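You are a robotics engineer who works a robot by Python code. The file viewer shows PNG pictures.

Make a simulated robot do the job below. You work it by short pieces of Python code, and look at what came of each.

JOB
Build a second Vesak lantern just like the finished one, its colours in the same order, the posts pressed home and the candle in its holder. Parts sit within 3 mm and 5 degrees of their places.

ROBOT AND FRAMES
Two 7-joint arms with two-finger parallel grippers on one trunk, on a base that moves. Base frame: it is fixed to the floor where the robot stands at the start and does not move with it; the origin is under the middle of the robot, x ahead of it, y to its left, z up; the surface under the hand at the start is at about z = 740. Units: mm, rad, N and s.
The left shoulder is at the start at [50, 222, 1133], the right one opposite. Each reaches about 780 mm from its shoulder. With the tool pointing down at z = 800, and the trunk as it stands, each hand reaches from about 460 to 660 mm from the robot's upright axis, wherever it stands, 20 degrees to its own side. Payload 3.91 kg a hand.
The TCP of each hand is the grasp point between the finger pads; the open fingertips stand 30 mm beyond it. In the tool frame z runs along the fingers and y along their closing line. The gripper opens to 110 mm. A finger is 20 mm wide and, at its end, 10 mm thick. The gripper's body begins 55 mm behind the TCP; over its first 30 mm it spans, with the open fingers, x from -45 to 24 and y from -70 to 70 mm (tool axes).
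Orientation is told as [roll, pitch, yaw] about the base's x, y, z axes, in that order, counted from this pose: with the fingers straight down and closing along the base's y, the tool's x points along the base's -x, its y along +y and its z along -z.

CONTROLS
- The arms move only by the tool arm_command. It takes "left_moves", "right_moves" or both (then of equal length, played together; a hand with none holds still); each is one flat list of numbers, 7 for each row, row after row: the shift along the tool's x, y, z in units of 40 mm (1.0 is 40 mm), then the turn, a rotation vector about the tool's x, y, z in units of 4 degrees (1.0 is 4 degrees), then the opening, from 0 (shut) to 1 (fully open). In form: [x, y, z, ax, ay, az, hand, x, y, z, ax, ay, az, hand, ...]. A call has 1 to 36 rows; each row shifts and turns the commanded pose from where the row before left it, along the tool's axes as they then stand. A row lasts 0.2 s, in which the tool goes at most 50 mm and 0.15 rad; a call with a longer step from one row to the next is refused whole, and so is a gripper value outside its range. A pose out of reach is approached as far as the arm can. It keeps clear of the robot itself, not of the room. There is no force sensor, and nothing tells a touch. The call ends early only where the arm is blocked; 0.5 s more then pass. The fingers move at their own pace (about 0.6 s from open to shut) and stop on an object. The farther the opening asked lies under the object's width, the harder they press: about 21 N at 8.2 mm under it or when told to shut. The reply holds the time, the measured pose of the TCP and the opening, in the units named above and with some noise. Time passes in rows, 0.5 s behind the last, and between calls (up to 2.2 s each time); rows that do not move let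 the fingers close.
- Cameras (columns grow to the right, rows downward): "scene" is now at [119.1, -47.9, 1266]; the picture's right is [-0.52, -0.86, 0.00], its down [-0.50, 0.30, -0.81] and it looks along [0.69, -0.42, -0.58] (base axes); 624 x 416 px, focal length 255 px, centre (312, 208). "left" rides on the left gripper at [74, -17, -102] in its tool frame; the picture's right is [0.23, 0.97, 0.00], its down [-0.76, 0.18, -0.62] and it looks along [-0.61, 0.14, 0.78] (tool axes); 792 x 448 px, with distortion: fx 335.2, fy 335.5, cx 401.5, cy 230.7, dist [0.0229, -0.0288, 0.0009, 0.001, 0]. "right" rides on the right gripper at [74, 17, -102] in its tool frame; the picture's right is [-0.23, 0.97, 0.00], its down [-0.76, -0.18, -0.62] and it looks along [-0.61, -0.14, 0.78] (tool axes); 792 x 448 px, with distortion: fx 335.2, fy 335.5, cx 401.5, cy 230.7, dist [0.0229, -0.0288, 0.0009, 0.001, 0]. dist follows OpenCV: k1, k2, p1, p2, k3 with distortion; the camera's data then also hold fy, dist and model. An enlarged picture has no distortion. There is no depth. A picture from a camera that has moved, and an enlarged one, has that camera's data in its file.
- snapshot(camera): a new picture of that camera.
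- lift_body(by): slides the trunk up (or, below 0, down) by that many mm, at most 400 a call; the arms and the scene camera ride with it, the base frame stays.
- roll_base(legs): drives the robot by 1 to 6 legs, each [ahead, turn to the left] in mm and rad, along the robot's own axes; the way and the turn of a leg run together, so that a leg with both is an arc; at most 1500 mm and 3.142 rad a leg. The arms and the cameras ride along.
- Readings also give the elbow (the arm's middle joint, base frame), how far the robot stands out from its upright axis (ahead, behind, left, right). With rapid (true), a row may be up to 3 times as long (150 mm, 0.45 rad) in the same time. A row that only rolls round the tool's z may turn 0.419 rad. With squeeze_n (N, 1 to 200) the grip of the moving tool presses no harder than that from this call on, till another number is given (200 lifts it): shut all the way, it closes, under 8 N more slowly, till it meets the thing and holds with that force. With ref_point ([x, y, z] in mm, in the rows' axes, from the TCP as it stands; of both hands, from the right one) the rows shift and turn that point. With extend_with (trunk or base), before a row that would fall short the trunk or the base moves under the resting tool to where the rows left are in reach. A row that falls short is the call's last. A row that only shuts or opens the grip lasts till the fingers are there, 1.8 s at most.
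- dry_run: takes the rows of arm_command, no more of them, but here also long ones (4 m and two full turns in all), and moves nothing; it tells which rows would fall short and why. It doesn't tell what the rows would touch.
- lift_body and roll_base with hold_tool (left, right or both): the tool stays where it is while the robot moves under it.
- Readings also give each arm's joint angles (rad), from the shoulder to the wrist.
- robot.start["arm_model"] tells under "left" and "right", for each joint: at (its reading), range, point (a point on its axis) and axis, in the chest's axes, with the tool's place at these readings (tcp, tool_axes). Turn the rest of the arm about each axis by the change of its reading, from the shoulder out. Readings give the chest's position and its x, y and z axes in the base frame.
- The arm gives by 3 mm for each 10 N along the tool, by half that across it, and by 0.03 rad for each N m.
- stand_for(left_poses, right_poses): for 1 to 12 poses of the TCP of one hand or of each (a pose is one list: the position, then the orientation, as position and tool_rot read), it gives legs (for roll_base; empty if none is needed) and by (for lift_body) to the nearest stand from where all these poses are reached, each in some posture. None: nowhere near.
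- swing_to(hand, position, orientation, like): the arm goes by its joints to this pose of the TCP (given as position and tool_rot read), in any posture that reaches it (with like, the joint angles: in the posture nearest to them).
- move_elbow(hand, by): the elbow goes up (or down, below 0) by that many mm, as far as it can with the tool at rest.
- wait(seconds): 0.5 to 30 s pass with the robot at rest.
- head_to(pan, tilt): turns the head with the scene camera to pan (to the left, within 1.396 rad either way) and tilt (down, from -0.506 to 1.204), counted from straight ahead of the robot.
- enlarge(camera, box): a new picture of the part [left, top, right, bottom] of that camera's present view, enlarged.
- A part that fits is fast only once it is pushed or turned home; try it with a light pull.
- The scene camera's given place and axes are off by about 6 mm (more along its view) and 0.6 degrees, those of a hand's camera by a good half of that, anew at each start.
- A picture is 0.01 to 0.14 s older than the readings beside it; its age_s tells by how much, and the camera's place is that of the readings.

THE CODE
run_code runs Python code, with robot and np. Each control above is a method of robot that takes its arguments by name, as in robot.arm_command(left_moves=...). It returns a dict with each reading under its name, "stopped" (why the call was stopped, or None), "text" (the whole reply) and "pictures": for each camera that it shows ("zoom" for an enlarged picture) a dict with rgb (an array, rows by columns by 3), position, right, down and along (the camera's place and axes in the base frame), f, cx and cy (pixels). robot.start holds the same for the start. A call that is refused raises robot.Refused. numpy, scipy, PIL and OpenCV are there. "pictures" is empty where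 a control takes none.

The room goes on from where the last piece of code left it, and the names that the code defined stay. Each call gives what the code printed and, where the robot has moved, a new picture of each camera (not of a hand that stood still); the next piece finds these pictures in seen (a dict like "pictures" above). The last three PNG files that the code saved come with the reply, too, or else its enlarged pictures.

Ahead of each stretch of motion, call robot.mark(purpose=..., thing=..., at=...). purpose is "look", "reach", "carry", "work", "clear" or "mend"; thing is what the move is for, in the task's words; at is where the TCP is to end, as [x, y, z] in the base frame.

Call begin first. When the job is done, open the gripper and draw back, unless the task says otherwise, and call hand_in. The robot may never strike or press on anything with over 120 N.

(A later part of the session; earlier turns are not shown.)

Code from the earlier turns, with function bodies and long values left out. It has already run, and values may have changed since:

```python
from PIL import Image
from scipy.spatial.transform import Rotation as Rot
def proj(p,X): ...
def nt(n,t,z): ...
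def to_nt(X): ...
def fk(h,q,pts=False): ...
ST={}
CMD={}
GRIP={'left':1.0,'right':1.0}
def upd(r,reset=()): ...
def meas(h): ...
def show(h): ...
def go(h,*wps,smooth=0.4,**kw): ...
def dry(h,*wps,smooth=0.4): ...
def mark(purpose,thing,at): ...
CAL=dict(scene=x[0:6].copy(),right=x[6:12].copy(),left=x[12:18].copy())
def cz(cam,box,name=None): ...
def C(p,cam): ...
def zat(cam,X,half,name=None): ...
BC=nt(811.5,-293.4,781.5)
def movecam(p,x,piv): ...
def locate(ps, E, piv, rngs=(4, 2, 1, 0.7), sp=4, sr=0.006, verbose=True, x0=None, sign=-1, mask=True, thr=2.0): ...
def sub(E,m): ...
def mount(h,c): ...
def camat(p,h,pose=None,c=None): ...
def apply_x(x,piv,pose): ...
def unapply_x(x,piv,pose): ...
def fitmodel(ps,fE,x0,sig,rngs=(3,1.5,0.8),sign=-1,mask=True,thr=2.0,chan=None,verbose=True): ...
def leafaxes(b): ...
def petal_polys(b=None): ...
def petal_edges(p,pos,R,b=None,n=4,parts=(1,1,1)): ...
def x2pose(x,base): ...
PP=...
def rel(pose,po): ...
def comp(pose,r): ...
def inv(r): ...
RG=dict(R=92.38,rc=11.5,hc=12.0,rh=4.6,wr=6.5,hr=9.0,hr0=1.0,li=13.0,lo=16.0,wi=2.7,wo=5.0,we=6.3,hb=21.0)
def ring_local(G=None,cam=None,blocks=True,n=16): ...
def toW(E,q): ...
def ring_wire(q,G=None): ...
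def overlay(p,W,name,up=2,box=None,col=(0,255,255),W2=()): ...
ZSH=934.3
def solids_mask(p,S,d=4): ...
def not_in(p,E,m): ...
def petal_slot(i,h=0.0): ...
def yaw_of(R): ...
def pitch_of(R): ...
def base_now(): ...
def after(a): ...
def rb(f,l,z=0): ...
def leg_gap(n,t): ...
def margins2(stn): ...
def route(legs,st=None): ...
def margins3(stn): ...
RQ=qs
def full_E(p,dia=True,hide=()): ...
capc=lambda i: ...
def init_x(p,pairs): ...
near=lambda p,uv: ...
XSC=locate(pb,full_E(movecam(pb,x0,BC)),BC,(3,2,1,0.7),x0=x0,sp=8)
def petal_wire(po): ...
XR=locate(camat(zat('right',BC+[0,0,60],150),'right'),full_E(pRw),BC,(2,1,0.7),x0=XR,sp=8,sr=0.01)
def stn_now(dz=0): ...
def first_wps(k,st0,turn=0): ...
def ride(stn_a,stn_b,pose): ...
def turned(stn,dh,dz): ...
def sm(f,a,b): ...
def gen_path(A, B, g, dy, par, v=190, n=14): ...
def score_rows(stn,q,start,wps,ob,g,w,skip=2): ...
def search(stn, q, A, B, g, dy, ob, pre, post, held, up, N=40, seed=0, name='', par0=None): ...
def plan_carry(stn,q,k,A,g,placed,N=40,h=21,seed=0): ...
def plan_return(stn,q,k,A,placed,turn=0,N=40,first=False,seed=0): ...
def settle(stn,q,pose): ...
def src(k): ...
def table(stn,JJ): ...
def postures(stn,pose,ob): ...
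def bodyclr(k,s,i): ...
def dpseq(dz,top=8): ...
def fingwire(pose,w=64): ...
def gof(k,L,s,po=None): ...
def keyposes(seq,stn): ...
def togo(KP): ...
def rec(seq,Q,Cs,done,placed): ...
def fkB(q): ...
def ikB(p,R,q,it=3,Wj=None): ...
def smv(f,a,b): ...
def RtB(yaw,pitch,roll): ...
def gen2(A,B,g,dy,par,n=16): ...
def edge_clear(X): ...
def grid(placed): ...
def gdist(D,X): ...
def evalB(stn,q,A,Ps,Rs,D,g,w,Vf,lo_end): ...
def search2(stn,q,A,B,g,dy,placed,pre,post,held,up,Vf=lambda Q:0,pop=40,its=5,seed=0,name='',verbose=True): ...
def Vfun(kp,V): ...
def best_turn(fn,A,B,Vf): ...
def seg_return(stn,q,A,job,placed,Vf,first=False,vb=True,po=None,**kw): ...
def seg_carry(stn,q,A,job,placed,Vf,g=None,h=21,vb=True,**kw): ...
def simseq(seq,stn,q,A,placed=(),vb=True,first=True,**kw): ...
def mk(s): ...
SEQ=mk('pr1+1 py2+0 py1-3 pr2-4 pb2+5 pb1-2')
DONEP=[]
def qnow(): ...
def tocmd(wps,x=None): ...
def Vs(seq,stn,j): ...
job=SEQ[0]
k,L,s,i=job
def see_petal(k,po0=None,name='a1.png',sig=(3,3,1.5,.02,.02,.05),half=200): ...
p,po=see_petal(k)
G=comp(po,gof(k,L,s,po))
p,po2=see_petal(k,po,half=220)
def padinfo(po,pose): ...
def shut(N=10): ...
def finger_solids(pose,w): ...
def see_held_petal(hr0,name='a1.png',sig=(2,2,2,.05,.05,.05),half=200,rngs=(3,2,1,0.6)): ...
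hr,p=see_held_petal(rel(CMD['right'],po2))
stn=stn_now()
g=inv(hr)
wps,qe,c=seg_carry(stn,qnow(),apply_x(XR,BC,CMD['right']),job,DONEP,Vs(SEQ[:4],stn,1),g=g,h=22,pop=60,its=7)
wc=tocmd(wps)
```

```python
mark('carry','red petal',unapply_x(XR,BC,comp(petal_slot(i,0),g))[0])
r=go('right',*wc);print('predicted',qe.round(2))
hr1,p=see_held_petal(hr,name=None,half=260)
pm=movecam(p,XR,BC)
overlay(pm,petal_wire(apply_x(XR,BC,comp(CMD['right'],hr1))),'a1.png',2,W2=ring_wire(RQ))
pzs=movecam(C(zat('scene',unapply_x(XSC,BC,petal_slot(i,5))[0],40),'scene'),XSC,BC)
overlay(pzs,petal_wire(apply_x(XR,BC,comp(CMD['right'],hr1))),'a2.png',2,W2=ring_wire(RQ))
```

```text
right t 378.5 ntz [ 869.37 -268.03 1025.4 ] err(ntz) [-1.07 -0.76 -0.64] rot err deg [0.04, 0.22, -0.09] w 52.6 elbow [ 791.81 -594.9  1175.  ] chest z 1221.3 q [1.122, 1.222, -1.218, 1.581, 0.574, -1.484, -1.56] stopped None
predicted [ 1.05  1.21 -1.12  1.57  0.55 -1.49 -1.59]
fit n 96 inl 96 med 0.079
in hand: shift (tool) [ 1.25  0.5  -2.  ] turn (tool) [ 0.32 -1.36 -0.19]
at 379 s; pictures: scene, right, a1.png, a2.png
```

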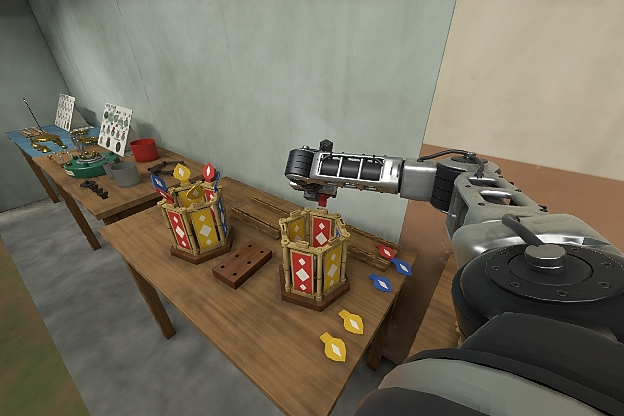

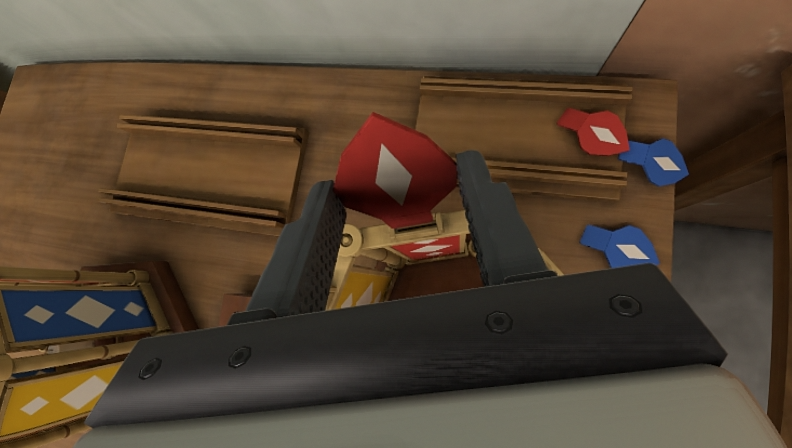

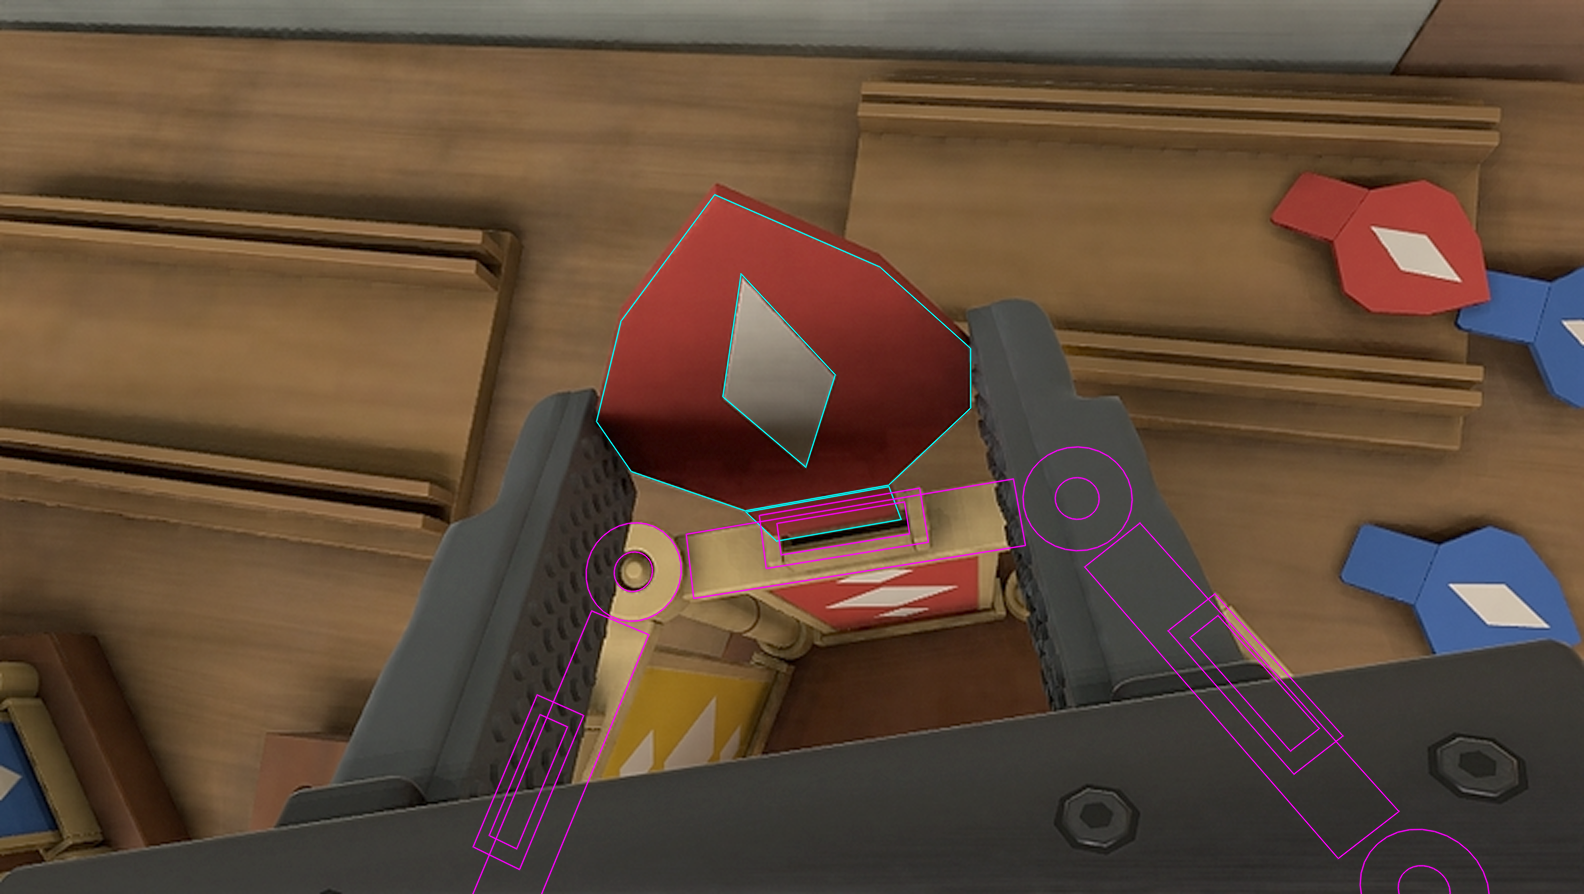

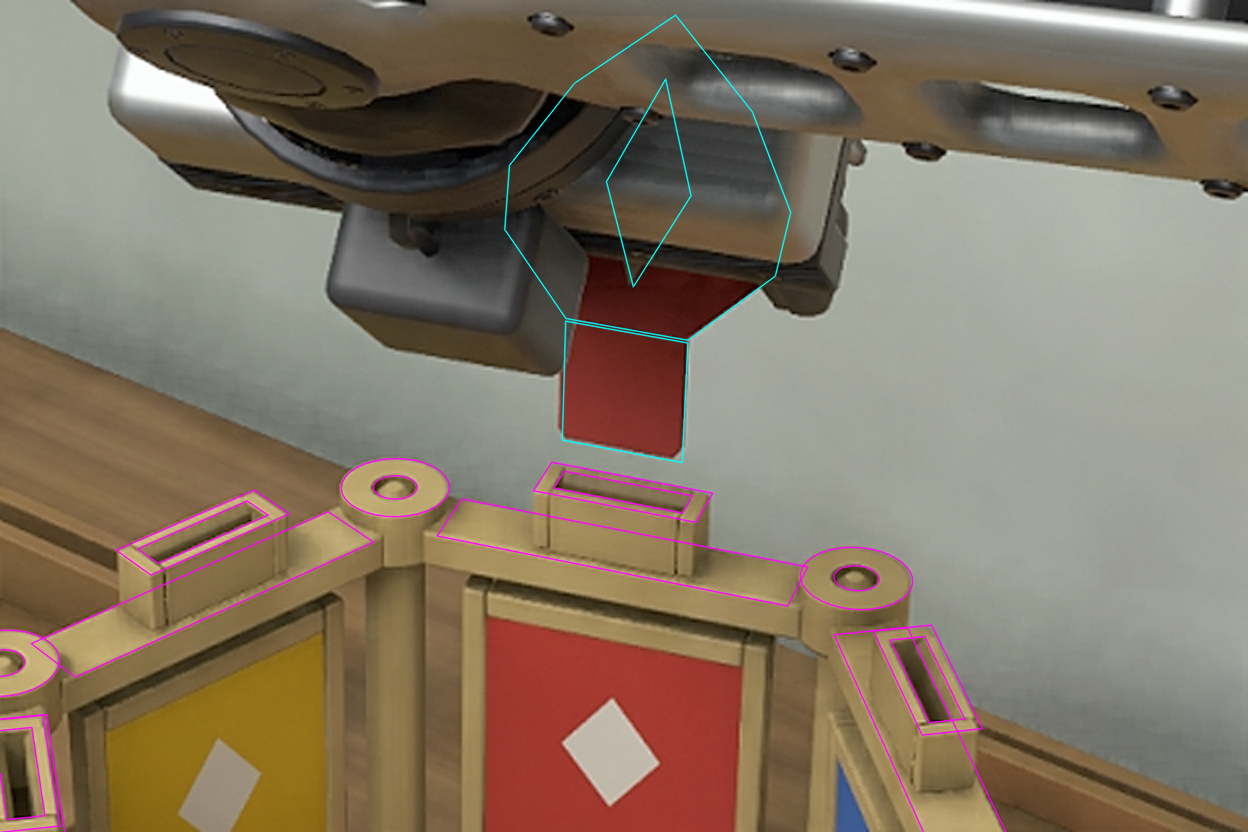

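```python
def petal_solids(po):
    leaf,dia,stem,ln=petal_polys();ey=np.array([0,1.,0])
    return [np.vstack([leaf+ln*1.3,leaf-ln*1.3])@po[1].T+po[0],np.vstack([stem+ey*1.3,stem-ey*1.3])@po[1].T+po[0]]
_sp=np.random.RandomState(1).randn(80,3);_sp/=np.linalg.norm(_sp,axis=1)[:,None]
def arm_solids(pose,w):
    P,R=pose;t_,A_=mount('right',CAL['right']);S=finger_solids(pose,w)
    S+=[np.array([[x,y,z] for x in(-27,25) for y in(-64,64) for z in(-104,-55)])@R.T+P,np.array([[x,y,z] for x in(-48,-24) for y in(-23,23) for z in(-104,-55)])@R.T+P]
    S+=[np.vstack([_sp*42+[0,0,-125],_sp*52+[0,0,-190]])@R.T+P,(np.array([[x,y,z] for x in(-16,16) for y in(-16,16) for z in(-28,2)])@A_.T+t_)@R.T+P]
    stn=stn_now();Pj=fk('right',qnow(),True)[2]@stn[1].T+stn[0]
    return S+[np.vstack([_sp*55+Pj[5],_sp*62+Pj[3]])]
def front(p,S,X):
    d=np.linalg.norm(X-p['position']);return [s_ for s_ in S if np.linalg.norm(s_.mean(0)-p['position'])<d+15]
def slot_report(po,i,tag=''):
    r_=rel(petal_slot(i,0),po);e=r_[0]+r_[1]@[0,0,-PP['Ls']];a=np.degrees(Rot.from_matrix(r_[1]).as_rotvec())
    print(tag,'stem end: along slot %.2f outward %.2f h %.2f | lean out %.1f sideways %.1f twist %.1f'%(e[0],e[1],e[2]+PP['Ls'],-a[0],a[1],a[2]));return e,a
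def pet_E(p,po,i,n=7):
    E=petal_edges(p,*po,n=n);return E
def under_block(E,i):
    return (E[0][:,2]<ZSH+RG['hb']+1.5)
def ringE(p,hide):
    E=toW(ring_local(n=24),RQ);return not_in(p,E,solids_mask(p,hide,4))
def see_slot(i,hr0,x0,scene=True,sig=(1.5,1.5,1.5,.03,.03,.03),hs=42):
    global XSC
    w=ST['right_width'];po_c=comp(CMD['right'],hr0);po0=apply_x(x0,BC,po_c);piv=petal_slot(i,0)[0]-[0,0,12]
    ph=camat(zat('right',unapply_x(x0,BC,(piv+[0,0,18],np.eye(3)))[0],270),'right')
    others=[s_ for j in DONEP if j!=i for s_ in petal_solids(PETP[j])]
    x=x0
    for it in range(2):
        pm=movecam(ph,x,BC);fs=finger_solids(apply_x(x,BC,CMD['right']),w)
        E=ringE(pm,fs+petal_solids(apply_x(x,BC,po_c))+others)
        dx=locate(pm,E,piv,(3,2,1,0.6) if it==0 else (1,0.6),sp=2,sr=0.005,mask=False,thr=2.5,verbose=it==1)
        T=apply_x(dx,piv,apply_x(x,BC,(BC,np.eye(3))));x=np.r_[T[0]-BC,Rot.from_matrix(T[1]).as_rotvec()]
    pm=movecam(ph,x,BC);tool=apply_x(x,BC,CMD['right']);po0=comp(tool,hr0)
    views=[pm];masks=[solids_mask(pm,finger_solids(tool,w),3)]
    if scene:
        pz=C(zat('scene',unapply_x(XSC,BC,(piv+[0,0,10],np.eye(3)))[0],hs),'scene');pq=movecam(pz,XSC,BC);S=front(pq,arm_solids(tool,w)+others,piv)
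        dx=locate(pq,ringE(pq,S+petal_solids(po0)),piv,(3,2,1,0.6),sp=1.5,sr=0.003,mask=False,thr=2.5);pq=movecam(pq,dx,piv)
        views.append(pq);masks.append(solids_mask(pq,S,3))
    def fit(vs):
        keep={}
        for p_,m in vs:
            E=petal_edges(p_,*po0,n=8);uv=proj(p_,E[0]);Hh,Wd=m.shape;keep[id(p_)]=~m[np.clip(uv[:,1],0,Hh-1).astype(int),np.clip(uv[:,0],0,Wd-1).astype(int)]&~under_block(E,i)
        if min(k_.sum() for k_ in keep.values())<5: return None
        y=fitmodel([p_ for p_,m in vs],lambda p_,y:sub(petal_edges(p_,*x2pose(y,po0),n=8),keep[id(p_)]),np.zeros(6),sig,(2.5,1.5,1,0.6),sign=0,thr=4,mask=False)
        return x2pose(y,po0)
    po=fit([(pm,masks[0])]);slot_report(po,i,'hand ')
    if scene:
        po2=fit(list(zip(views,masks)))
        if po2 is not None: po=po2;slot_report(po,i,'both ')
        overlay(pq,petal_wire(po),'a2.png',2,W2=ring_wire(RQ))
    u,v=proj(pm,piv+[0,0,8])[0];u=int(np.clip(u,160,792-160));v=int(np.clip(v,100,448-100))
    overlay(pm,petal_wire(po),'a1.png',4,[u-160,v-100,u+160,v+100],W2=ring_wire(RQ))
    print('offset of this pose',to_nt(apply_x(x,BC,CMD['right'])[0]-CMD['right'][0]).round(2))
    return x,rel(tool,po),po
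PETP={}
x,hr2,po=see_slot(i,hr1,XR);padinfo(comp(CMD['right'],hr2),CMD['right'])
```

```text
locate n 42 inl 36 med 0.094 shift [0.0, 0.01, -0.04] rot [0.01, -0.01, -0.07]
locate n 312 inl 279 med 0.107 shift [0.21, -0.12, -0.08] rot [-0.1, 0.01, -0.09]
fit n 108 inl 108 med 0.076
hand  stem end: along slot 0.14 outward -1.50 h 24.25 | lean out 1.3 sideways 0.1 twist 0.3
fit n 125 inl 117 med 0.068
both  stem end: along slot 0.11 outward -1.25 h 24.85 | lean out 0.7 sideways 0.3 twist 0.2
offset of this pose [ 4.5  -5.12 -0.23]
 fingertip corner: across -0.34 along leaf 26.31 below leaf 6.33 z 1013.6
 fingertip corner: across -0.14 along leaf 7.14 below leaf 0.65 z 998.7
at 379 s; pictures: a2.png, a1.png
```

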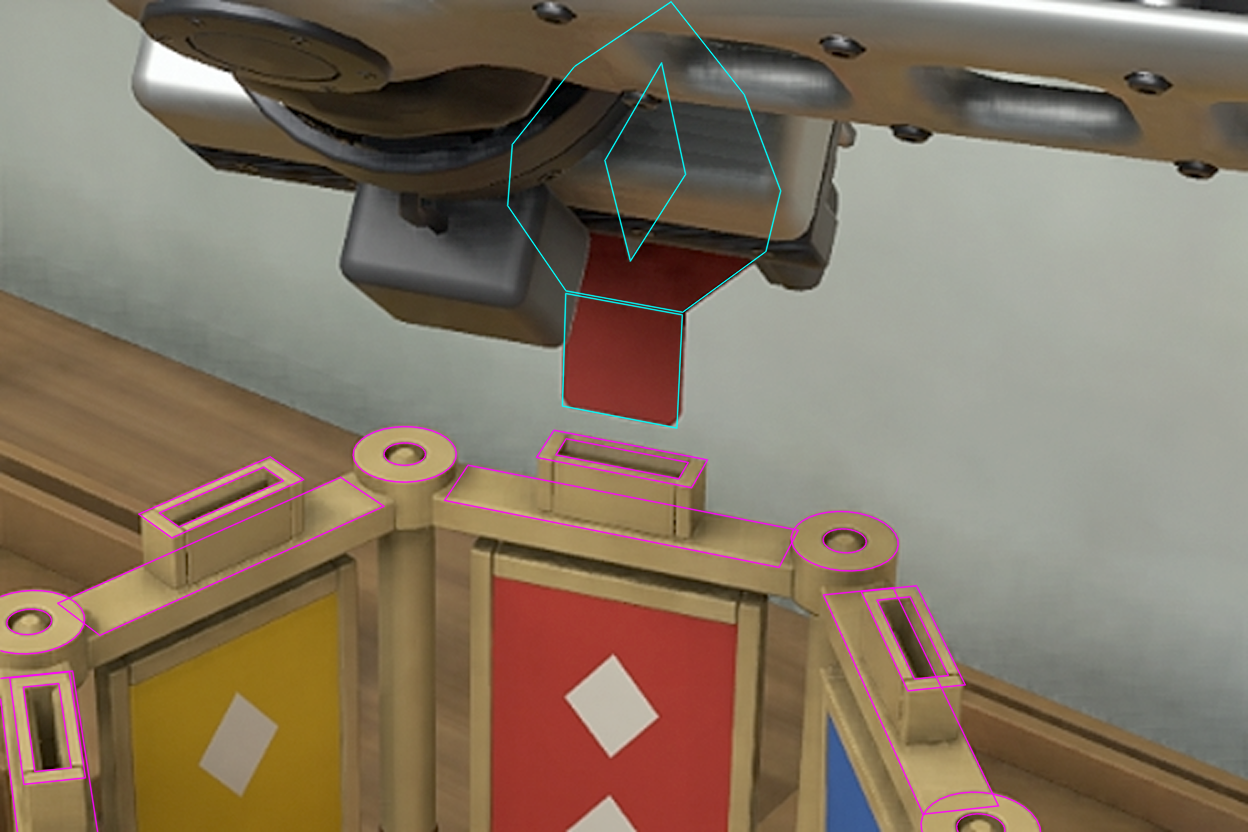

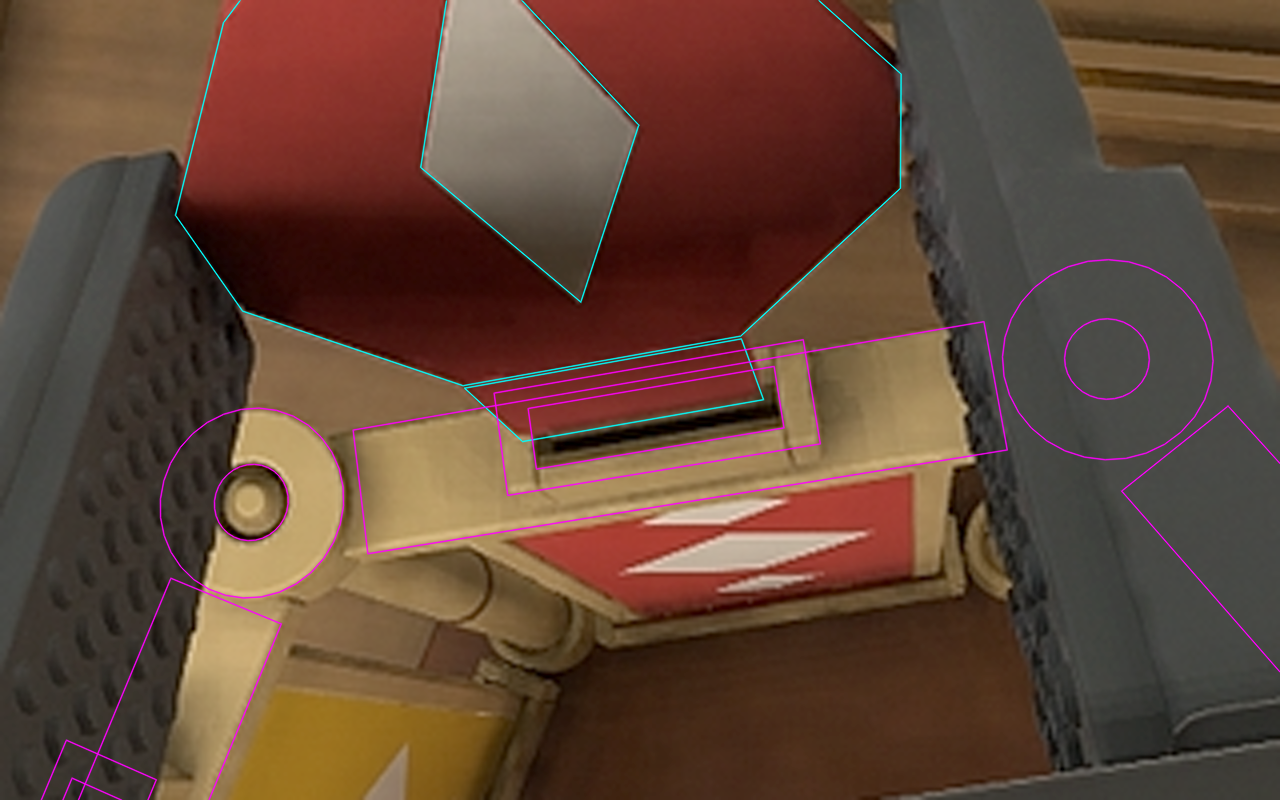

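```python
def stem_move(i,po,h,x,v=25,rot=0.0,gain=1.0,run_=True):
    S=petal_slot(i,0);tool=apply_x(x,BC,CMD['right']);end=po[0]+po[1]@[0,0,-PP['Ls']]
    dR=Rot.from_rotvec(rot*Rot.from_matrix(S[1]@po[1].T).as_rotvec()).as_matrix()
    tgt=S[0]+[0,0,h-PP['Ls']];d=tgt-end;d[:2]*=gain
    P,R=unapply_x(x,BC,(end+d+dR@(tool[0]-end),dR@tool[1]))
    if not run_: return dict(p=P,R=R,v=v)
    return go('right',dict(p=P,R=R,v=v))
r=stem_move(i,po,15.5,x)
x,hr2,po=see_slot(i,hr2,x)
```

```text
right t 379.5 ntz [ 870.2 -267.2 1018.2] err(ntz) [-1.4  -0.41  1.51] rot err deg [0.21, 0.22, -0.09] w 52.6 elbow [ 793.3  -594.31 1172.6 ] chest z 1221.3 q [1.108, 1.215, -1.223, 1.567, 0.565, -1.464, -1.55] stopped None
locate n 38 inl 30 med 0.114 shift [-0.43, -0.14, 0.18] rot [0.02, -0.01, -0.05]
locate n 290 inl 262 med 0.107 shift [0.2, 0.02, -0.17] rot [-0.1, 0.0, -0.08]
fit n 108 inl 107 med 0.053
hand  stem end: along slot -1.02 outward 0.00 h 15.88 | lean out 0.9 sideways 0.3 twist 0.2
fit n 124 inl 123 med 0.066
both  stem end: along slot -0.94 outward -0.00 h 16.08 | lean out 0.8 sideways 0.2 twist 0.2
offset of this pose [ 4.22 -4.17  0.49]
at 380 s; pictures: scene, right, a2.png, a1.png
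```

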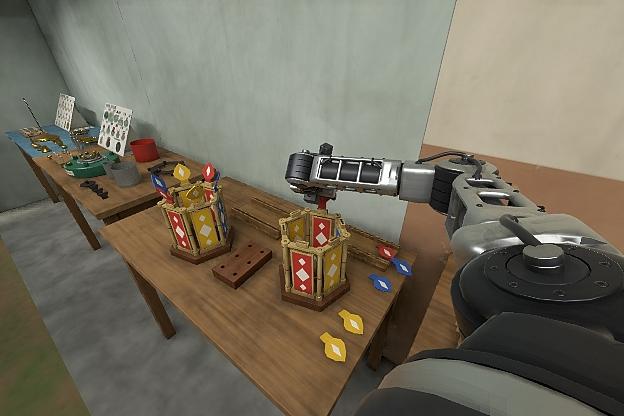

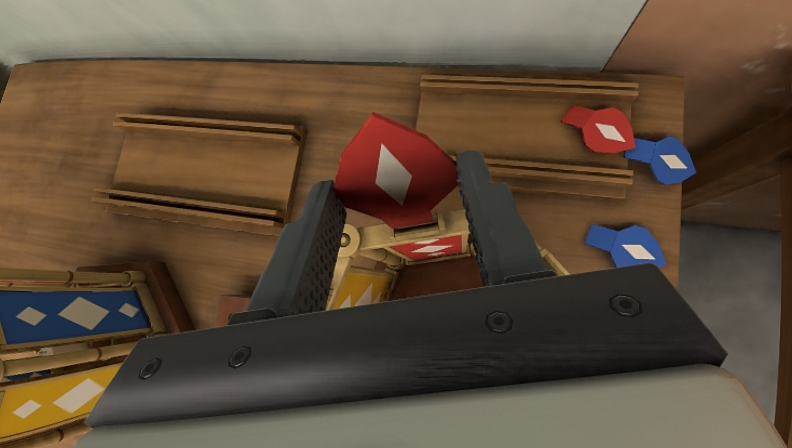

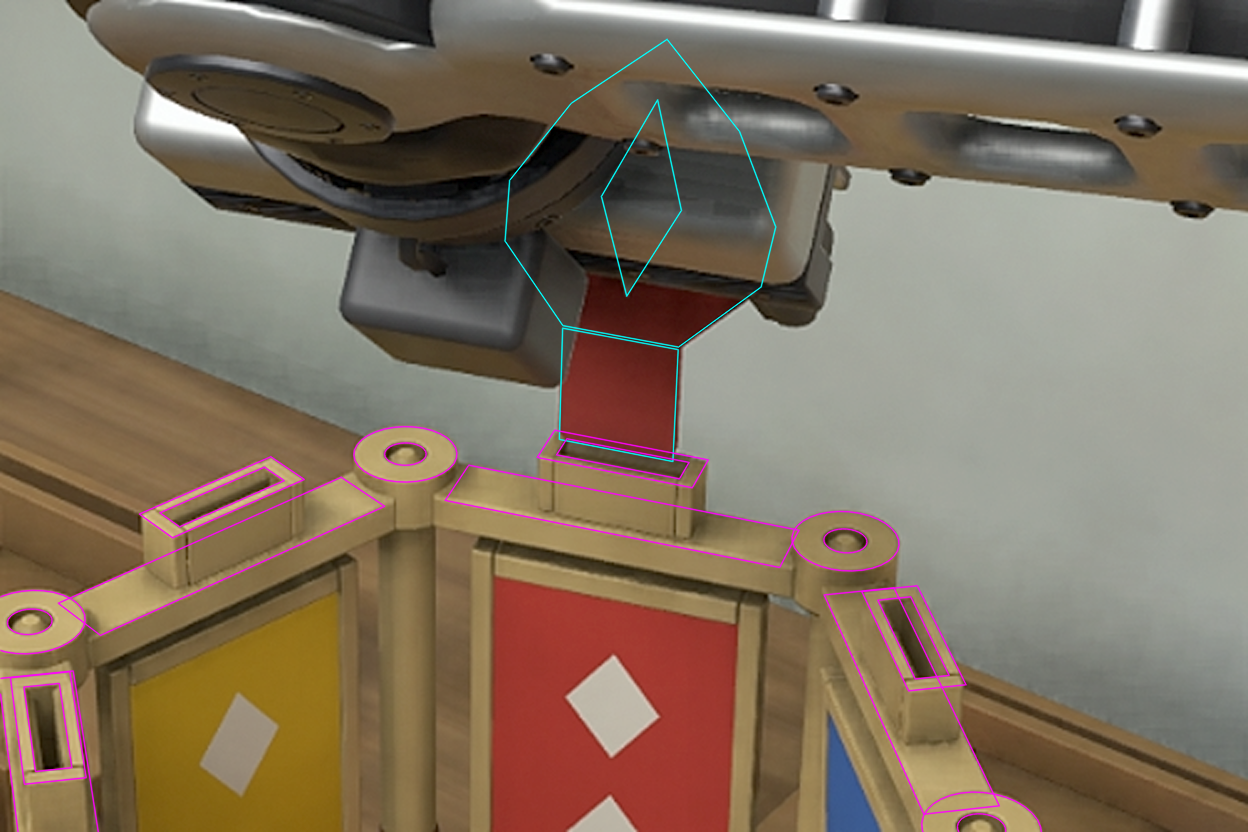

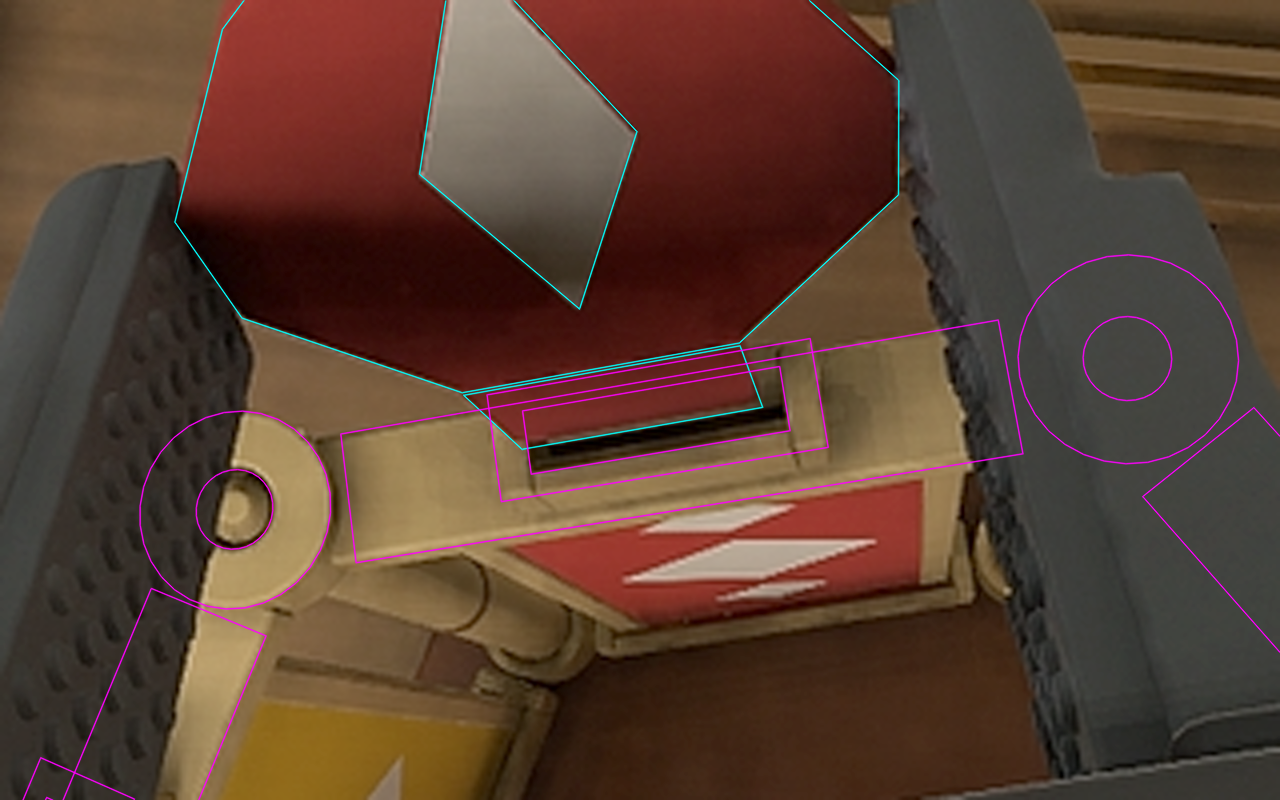

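```python
w1=stem_move(i,po,14.3,x,v=10,run_=False);w2=stem_move(i,po,8.5,x,v=15,run_=False)
r=go('right',w1,w2)
x,hr3,po=see_slot(i,hr2,x)
def slip(a,b): print('slip in grip (tool)',(b[0]-a[0]).round(2),np.degrees(Rot.from_matrix(b[1]@a[1].T).as_rotvec()).round(2))
slip(hr2,hr3)
```

```text
right t 380.6 ntz [ 872.26 -268.77 1016.3 ] err(ntz) [ 0.37 -1.07  7.19] rot err deg [0.64, -0.48, -0.27] w 52.6 elbow [ 791.37 -592.79 1175.1 ] chest z 1221.7 q [1.098, 1.216, -1.225, 1.566, 0.552, -1.456, -1.536] stopped None
locate n 3 inl 3 med 0.058 shift [-0.0, 0.01, 0.37] rot [0.01, 0.0, 0.0]
locate n 273 inl 250 med 0.092 shift [0.33, 0.13, -0.14] rot [-0.08, -0.06, -0.06]
fit n 98 inl 97 med 0.036
hand  stem end: along slot -0.93 outward -2.21 h 9.12 | lean out 1.2 sideways 0.5 twist 0.2
fit n 98 inl 97 med 0.036
both  stem end: along slot -0.93 outward -2.21 h 9.12 | lean out 1.2 sideways 0.5 twist 0.2
offset of this pose [ 2.28 -4.11  0.86]
slip in grip (tool) [ 0.04 -0.12 -0.33] [ 0.15 -0.34  0.25]
at 381 s; pictures: scene, a2.png, a1.png
```

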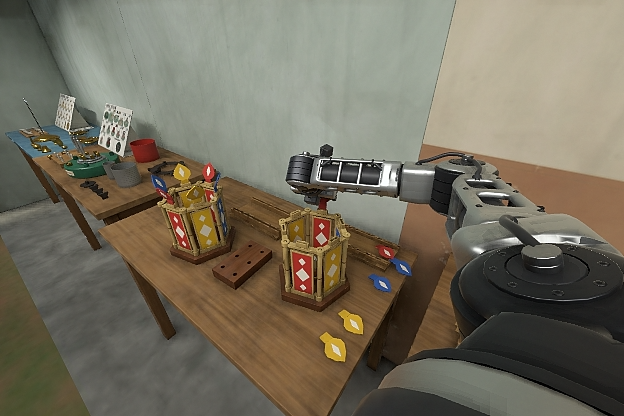

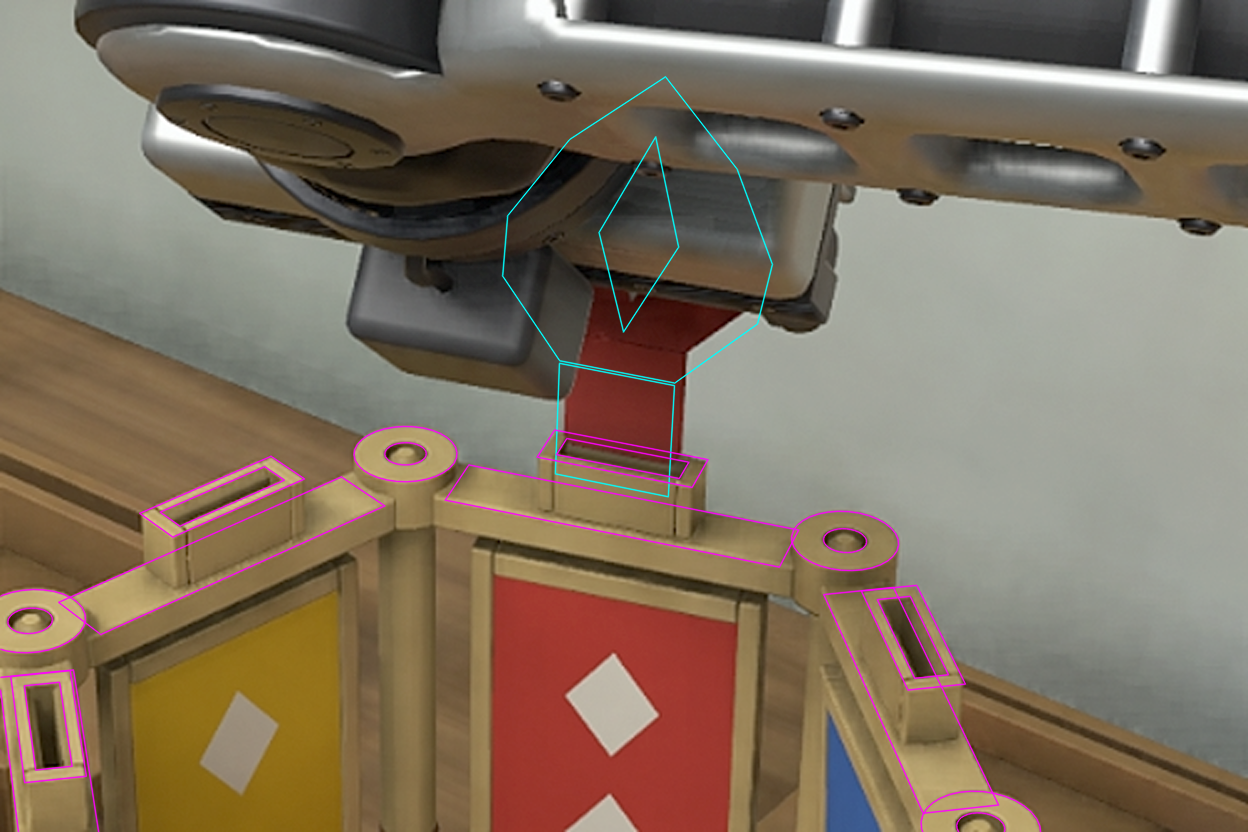

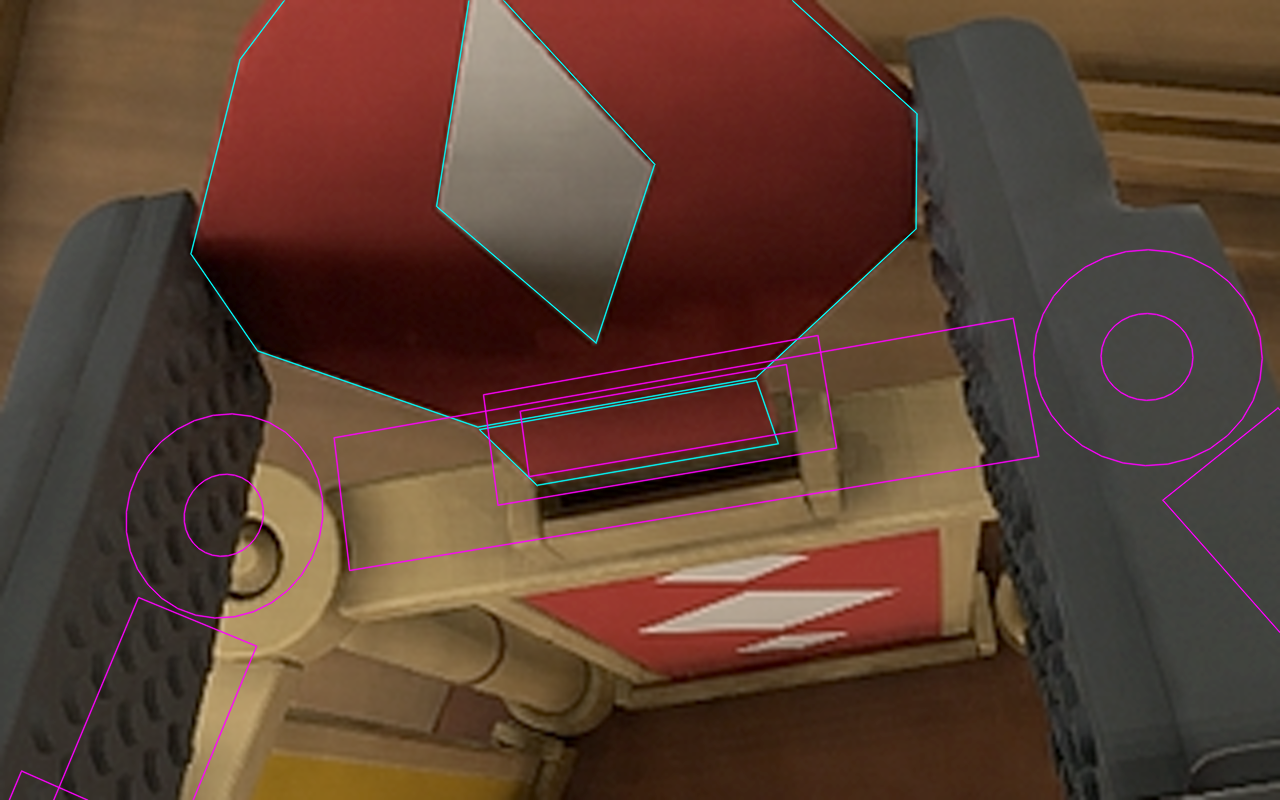

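```python
print(r['text'][:900])
rr=robot.snapshot(camera='right');print([k_ for k_ in rr if k_!='pictures']);
if 'right_position' in rr: upd(rr);show('right')
pz=zat('scene',unapply_x(XSC,BC,(petal_slot(i,0)[0]-[0,0,5],np.eye(3)))[0],18,'a2.png');Image.fromarray(pz['rgb']).resize((1248,832),Image.BICUBIC).save('a2.png')
pz=cz('right',[340,180,500,270]);Image.fromarray(np.clip((pz['rgb']/255.)**0.7*255,0,255).astype(np.uint8)).resize((1584,896),Image.BICUBIC).save('a1.png')
```

```text
t: 380.6
left_position: [-170.5, -188.2, 1098.0]
left_tool_rot: [0.002, -0.008, 1.131]
left_width: 29.8
left_joint angles: [-0.59, 2.327, 0.281, 1.583, 2.222, -1.18, 0.288]
left_elbow: [-335.7, -401.6, 1385.3]
right_position: [674.7, -614.7, 1016.3]
right_tool_rot: [-0.002, 0.857, 3.024]
right_width: 52.6
right_joint angles: [1.098, 1.216, -1.225, 1.566, 0.552, -1.456, -1.536]
right_elbow: [463.5, -873.4, 1175.1]
right joints allow a turn about the tool's z of: [6.283, -1.571]
trunk travel left (down, up): [-465.0, 17.0]
robot x, y, heading: [-46.4, -773.7, 1.059]
stands out: [538.0, 293.0, 504.0, 593.0]
chest position: [-49.4, -773.6, 1221.7]
chest axes: [[0.4887, 0.8725, 0.0006], [-0.8725, 0.4887, -0.0007], [-0.0009, -0.0002, 1.0]]
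head pan, tilt: [-0.85, 0.55]
['stopped', 'text', 'taken']
at 381 s; pictures: a2.png, a1.png
```

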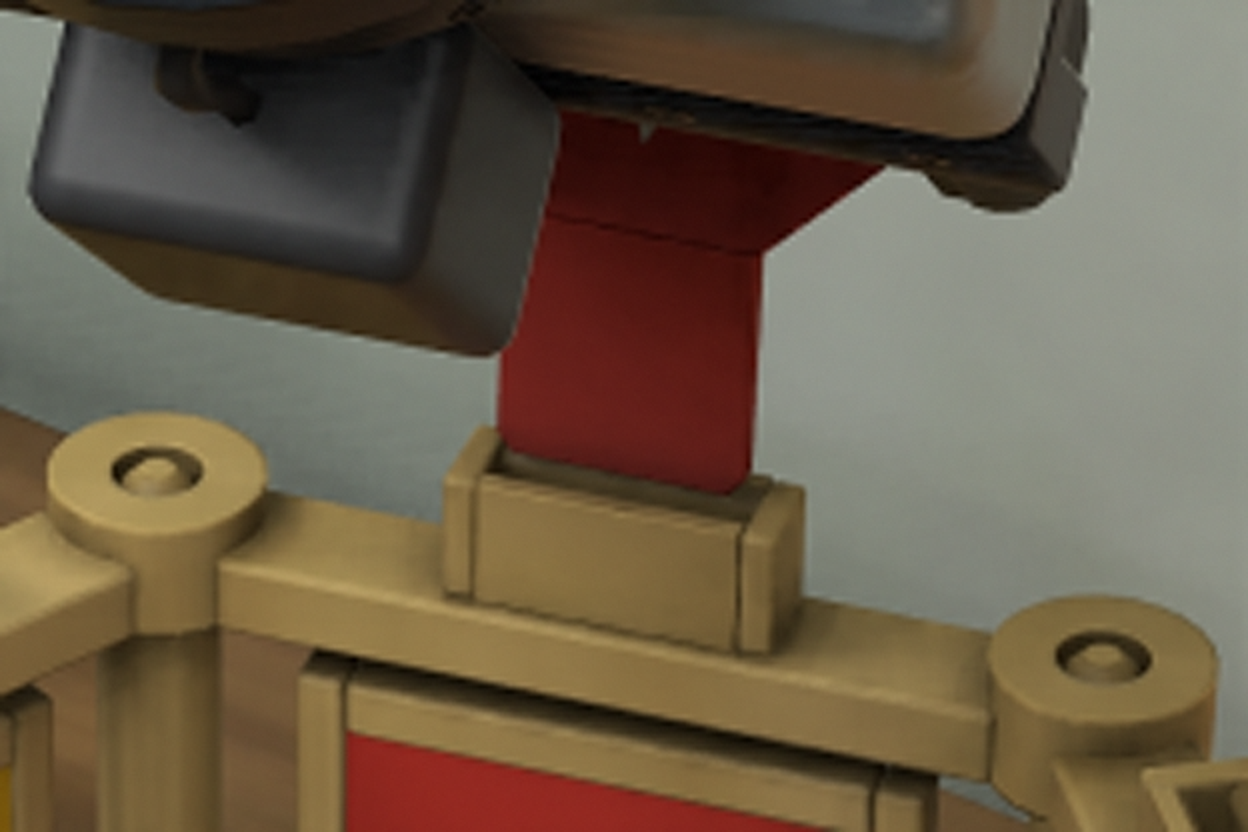

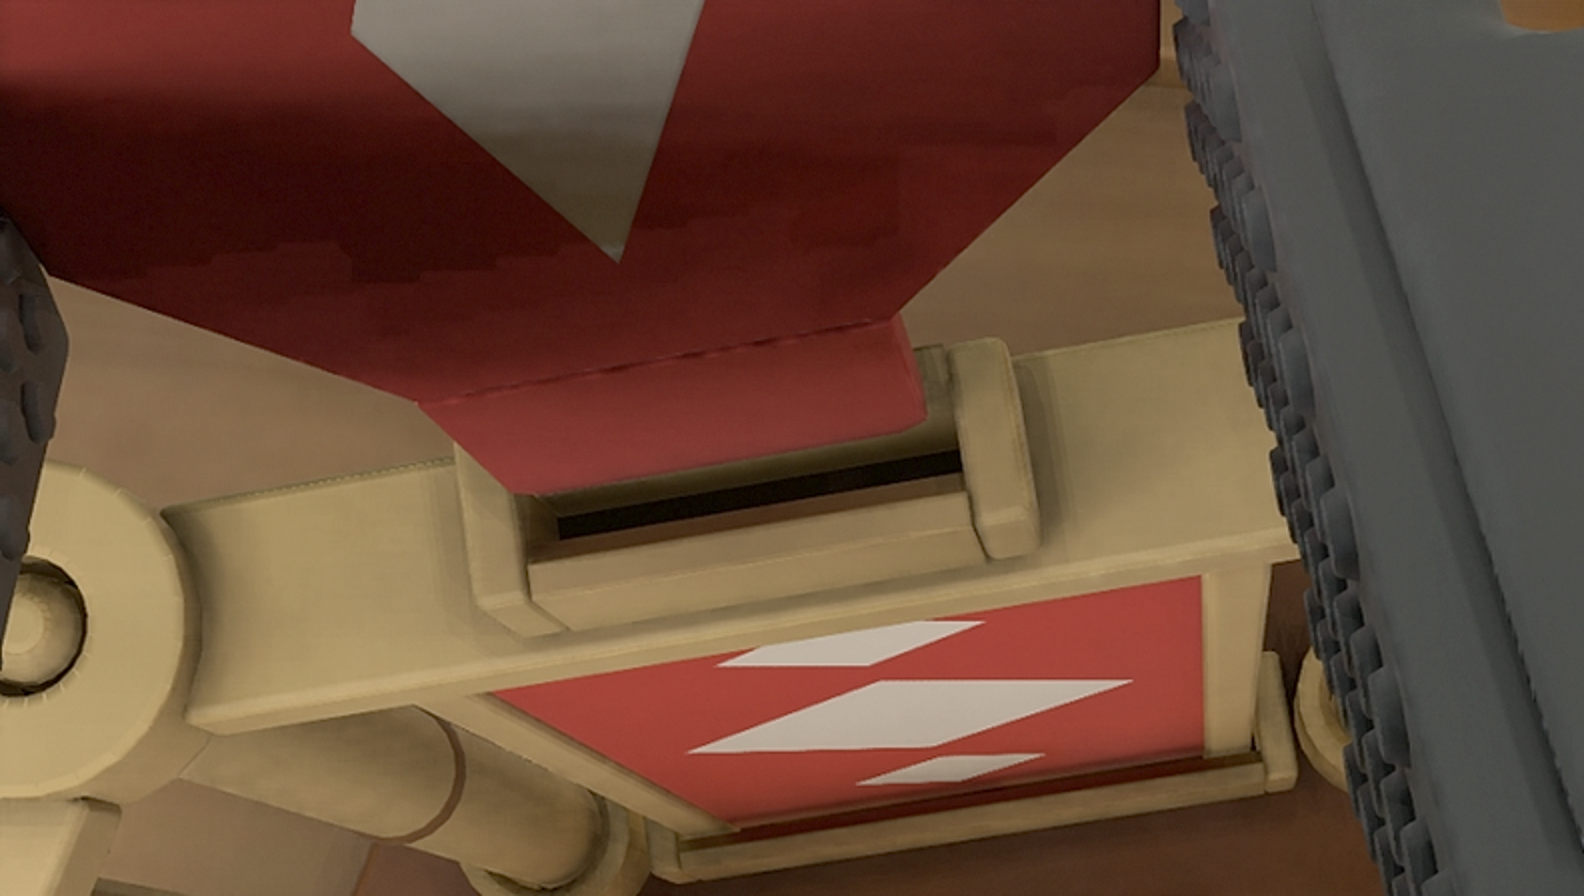

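```python
def x_from_meas(base=None):
    # correction that carries the commanded pose to the measured one, then the frame offset
    T=apply_x(XM if base is None else base,BC,meas('right'));Rr=T[1]@CMD['right'][1].T
    return np.r_[T[0]-BC-Rr@(CMD['right'][0]-BC),Rot.from_matrix(Rr).as_rotvec()]
XM=XR.copy();XM[:3]+=nt(0.9,0.9,0)
x,hr3,po=see_slot(i,hr2,x_from_meas());slip(hr2,hr3)
print('model minus measured',to_nt(apply_x(x,BC,CMD['right'])[0]-meas('right')[0]).round(2))
```

```text
locate n 35 inl 30 med 0.078 shift [-0.03, 0.19, -0.33] rot [-0.02, -0.01, 0.01]
locate n 290 inl 264 med 0.091 shift [0.34, 0.12, -0.13] rot [-0.08, -0.07, -0.07]
fit n 101 inl 101 med 0.038
hand  stem end: along slot -0.48 outward 1.36 h 14.80 | lean out 0.6 sideways 0.9 twist 0.0
fit n 108 inl 108 med 0.055
both  stem end: along slot -0.39 outward 1.35 h 14.79 | lean out 0.6 sideways 0.8 twist 0.1
offset of this pose [ 5.3  -3.98  6.42]
slip in grip (tool) [ 0.04 -0.09 -0.3 ] [ 0.11 -0.36  0.2 ]
model minus measured [ 4.93 -2.92 -0.76]
at 381 s; pictures: a2.png, a1.png
```

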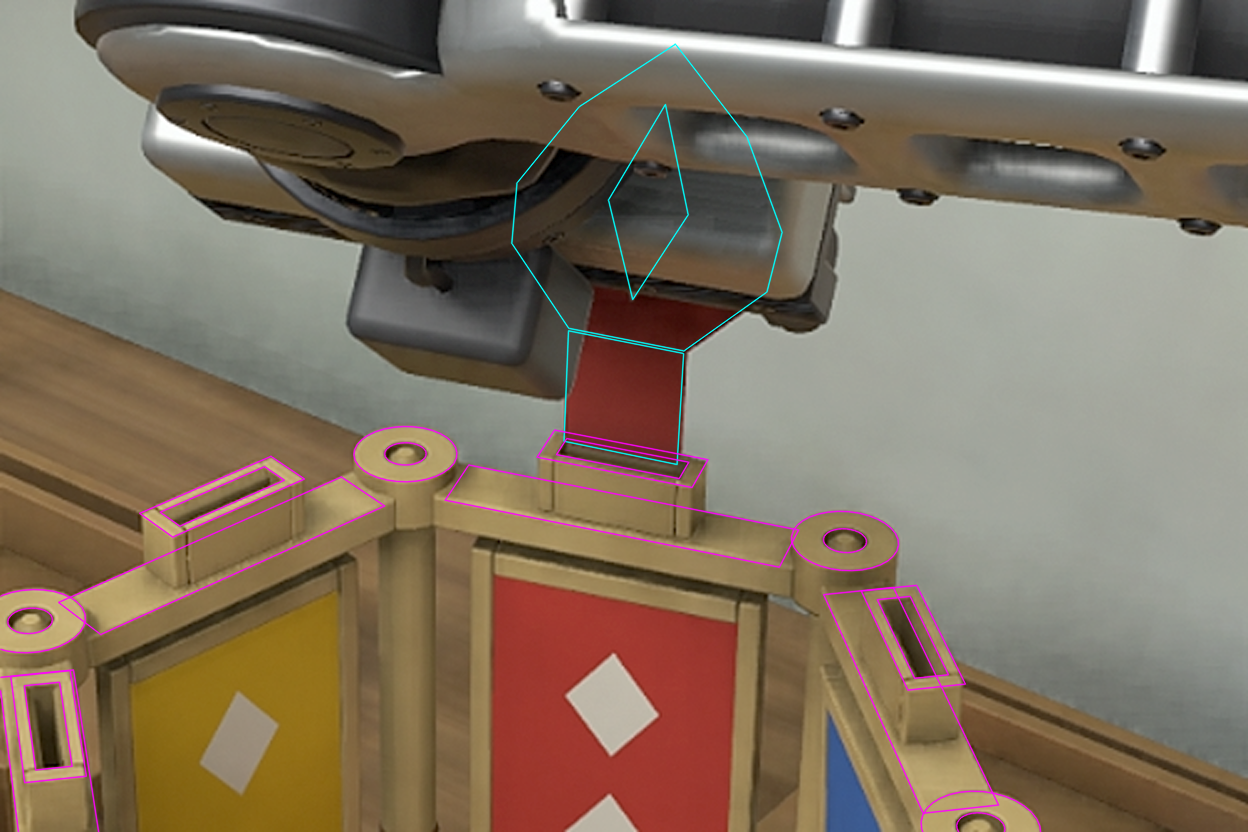

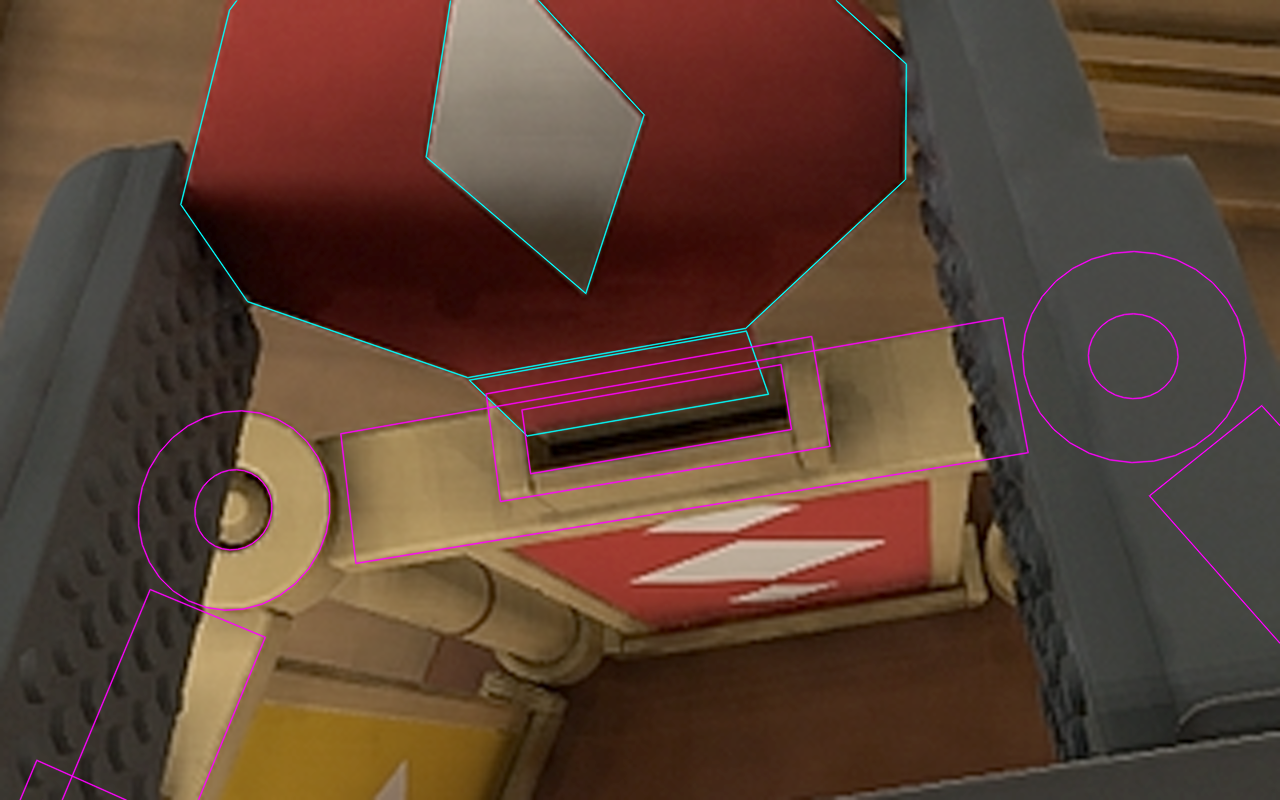

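```python
S=petal_slot(i,0);ex_,ey_=S[1][:,0],S[1][:,1];P0=CMD['right'][0].copy()
mark('mend','red petal',P0+[0,0,-8.5])
r=go('right',dict(p=P0+[0,0,11]+0.4*ex_,v=40),dict(p=P0+[0,0,7.1]+0.4*ex_,v=10),dict(T=0.2))
XM=x.copy()
x,hr2,po=see_slot(i,hr2,np.r_[XR[:3]+nt(-.3,1,.5),XR[3:]])
```

```text
right t 382.1 ntz [ 871.16 -268.07 1017.4 ] err(ntz) [-0.86  0.01  1.19] rot err deg [0.21, 0.22, -0.03] w 52.6 elbow [ 789.13 -596.49 1170.9 ] chest z 1221.8 q [1.103, 1.218, -1.22, 1.569, 0.567, -1.463, -1.55] stopped None
locate n 29 inl 23 med 0.084 shift [0.02, 0.01, -0.13] rot [0.01, -0.02, -0.06]
locate n 290 inl 258 med 0.098 shift [0.09, 0.1, -0.19] rot [-0.09, 0.01, -0.08]
fit n 109 inl 108 med 0.054
hand  stem end: along slot 0.48 outward 0.17 h 15.25 | lean out 1.3 sideways 0.1 twist 0.2
fit n 125 inl 124 med 0.066
both  stem end: along slot 0.60 outward 0.17 h 15.35 | lean out 1.2 sideways 0.0 twist 0.3
offset of this pose [ 4.67 -4.07  0.1 ]
at 382 s; pictures: scene, a2.png, a1.png
```

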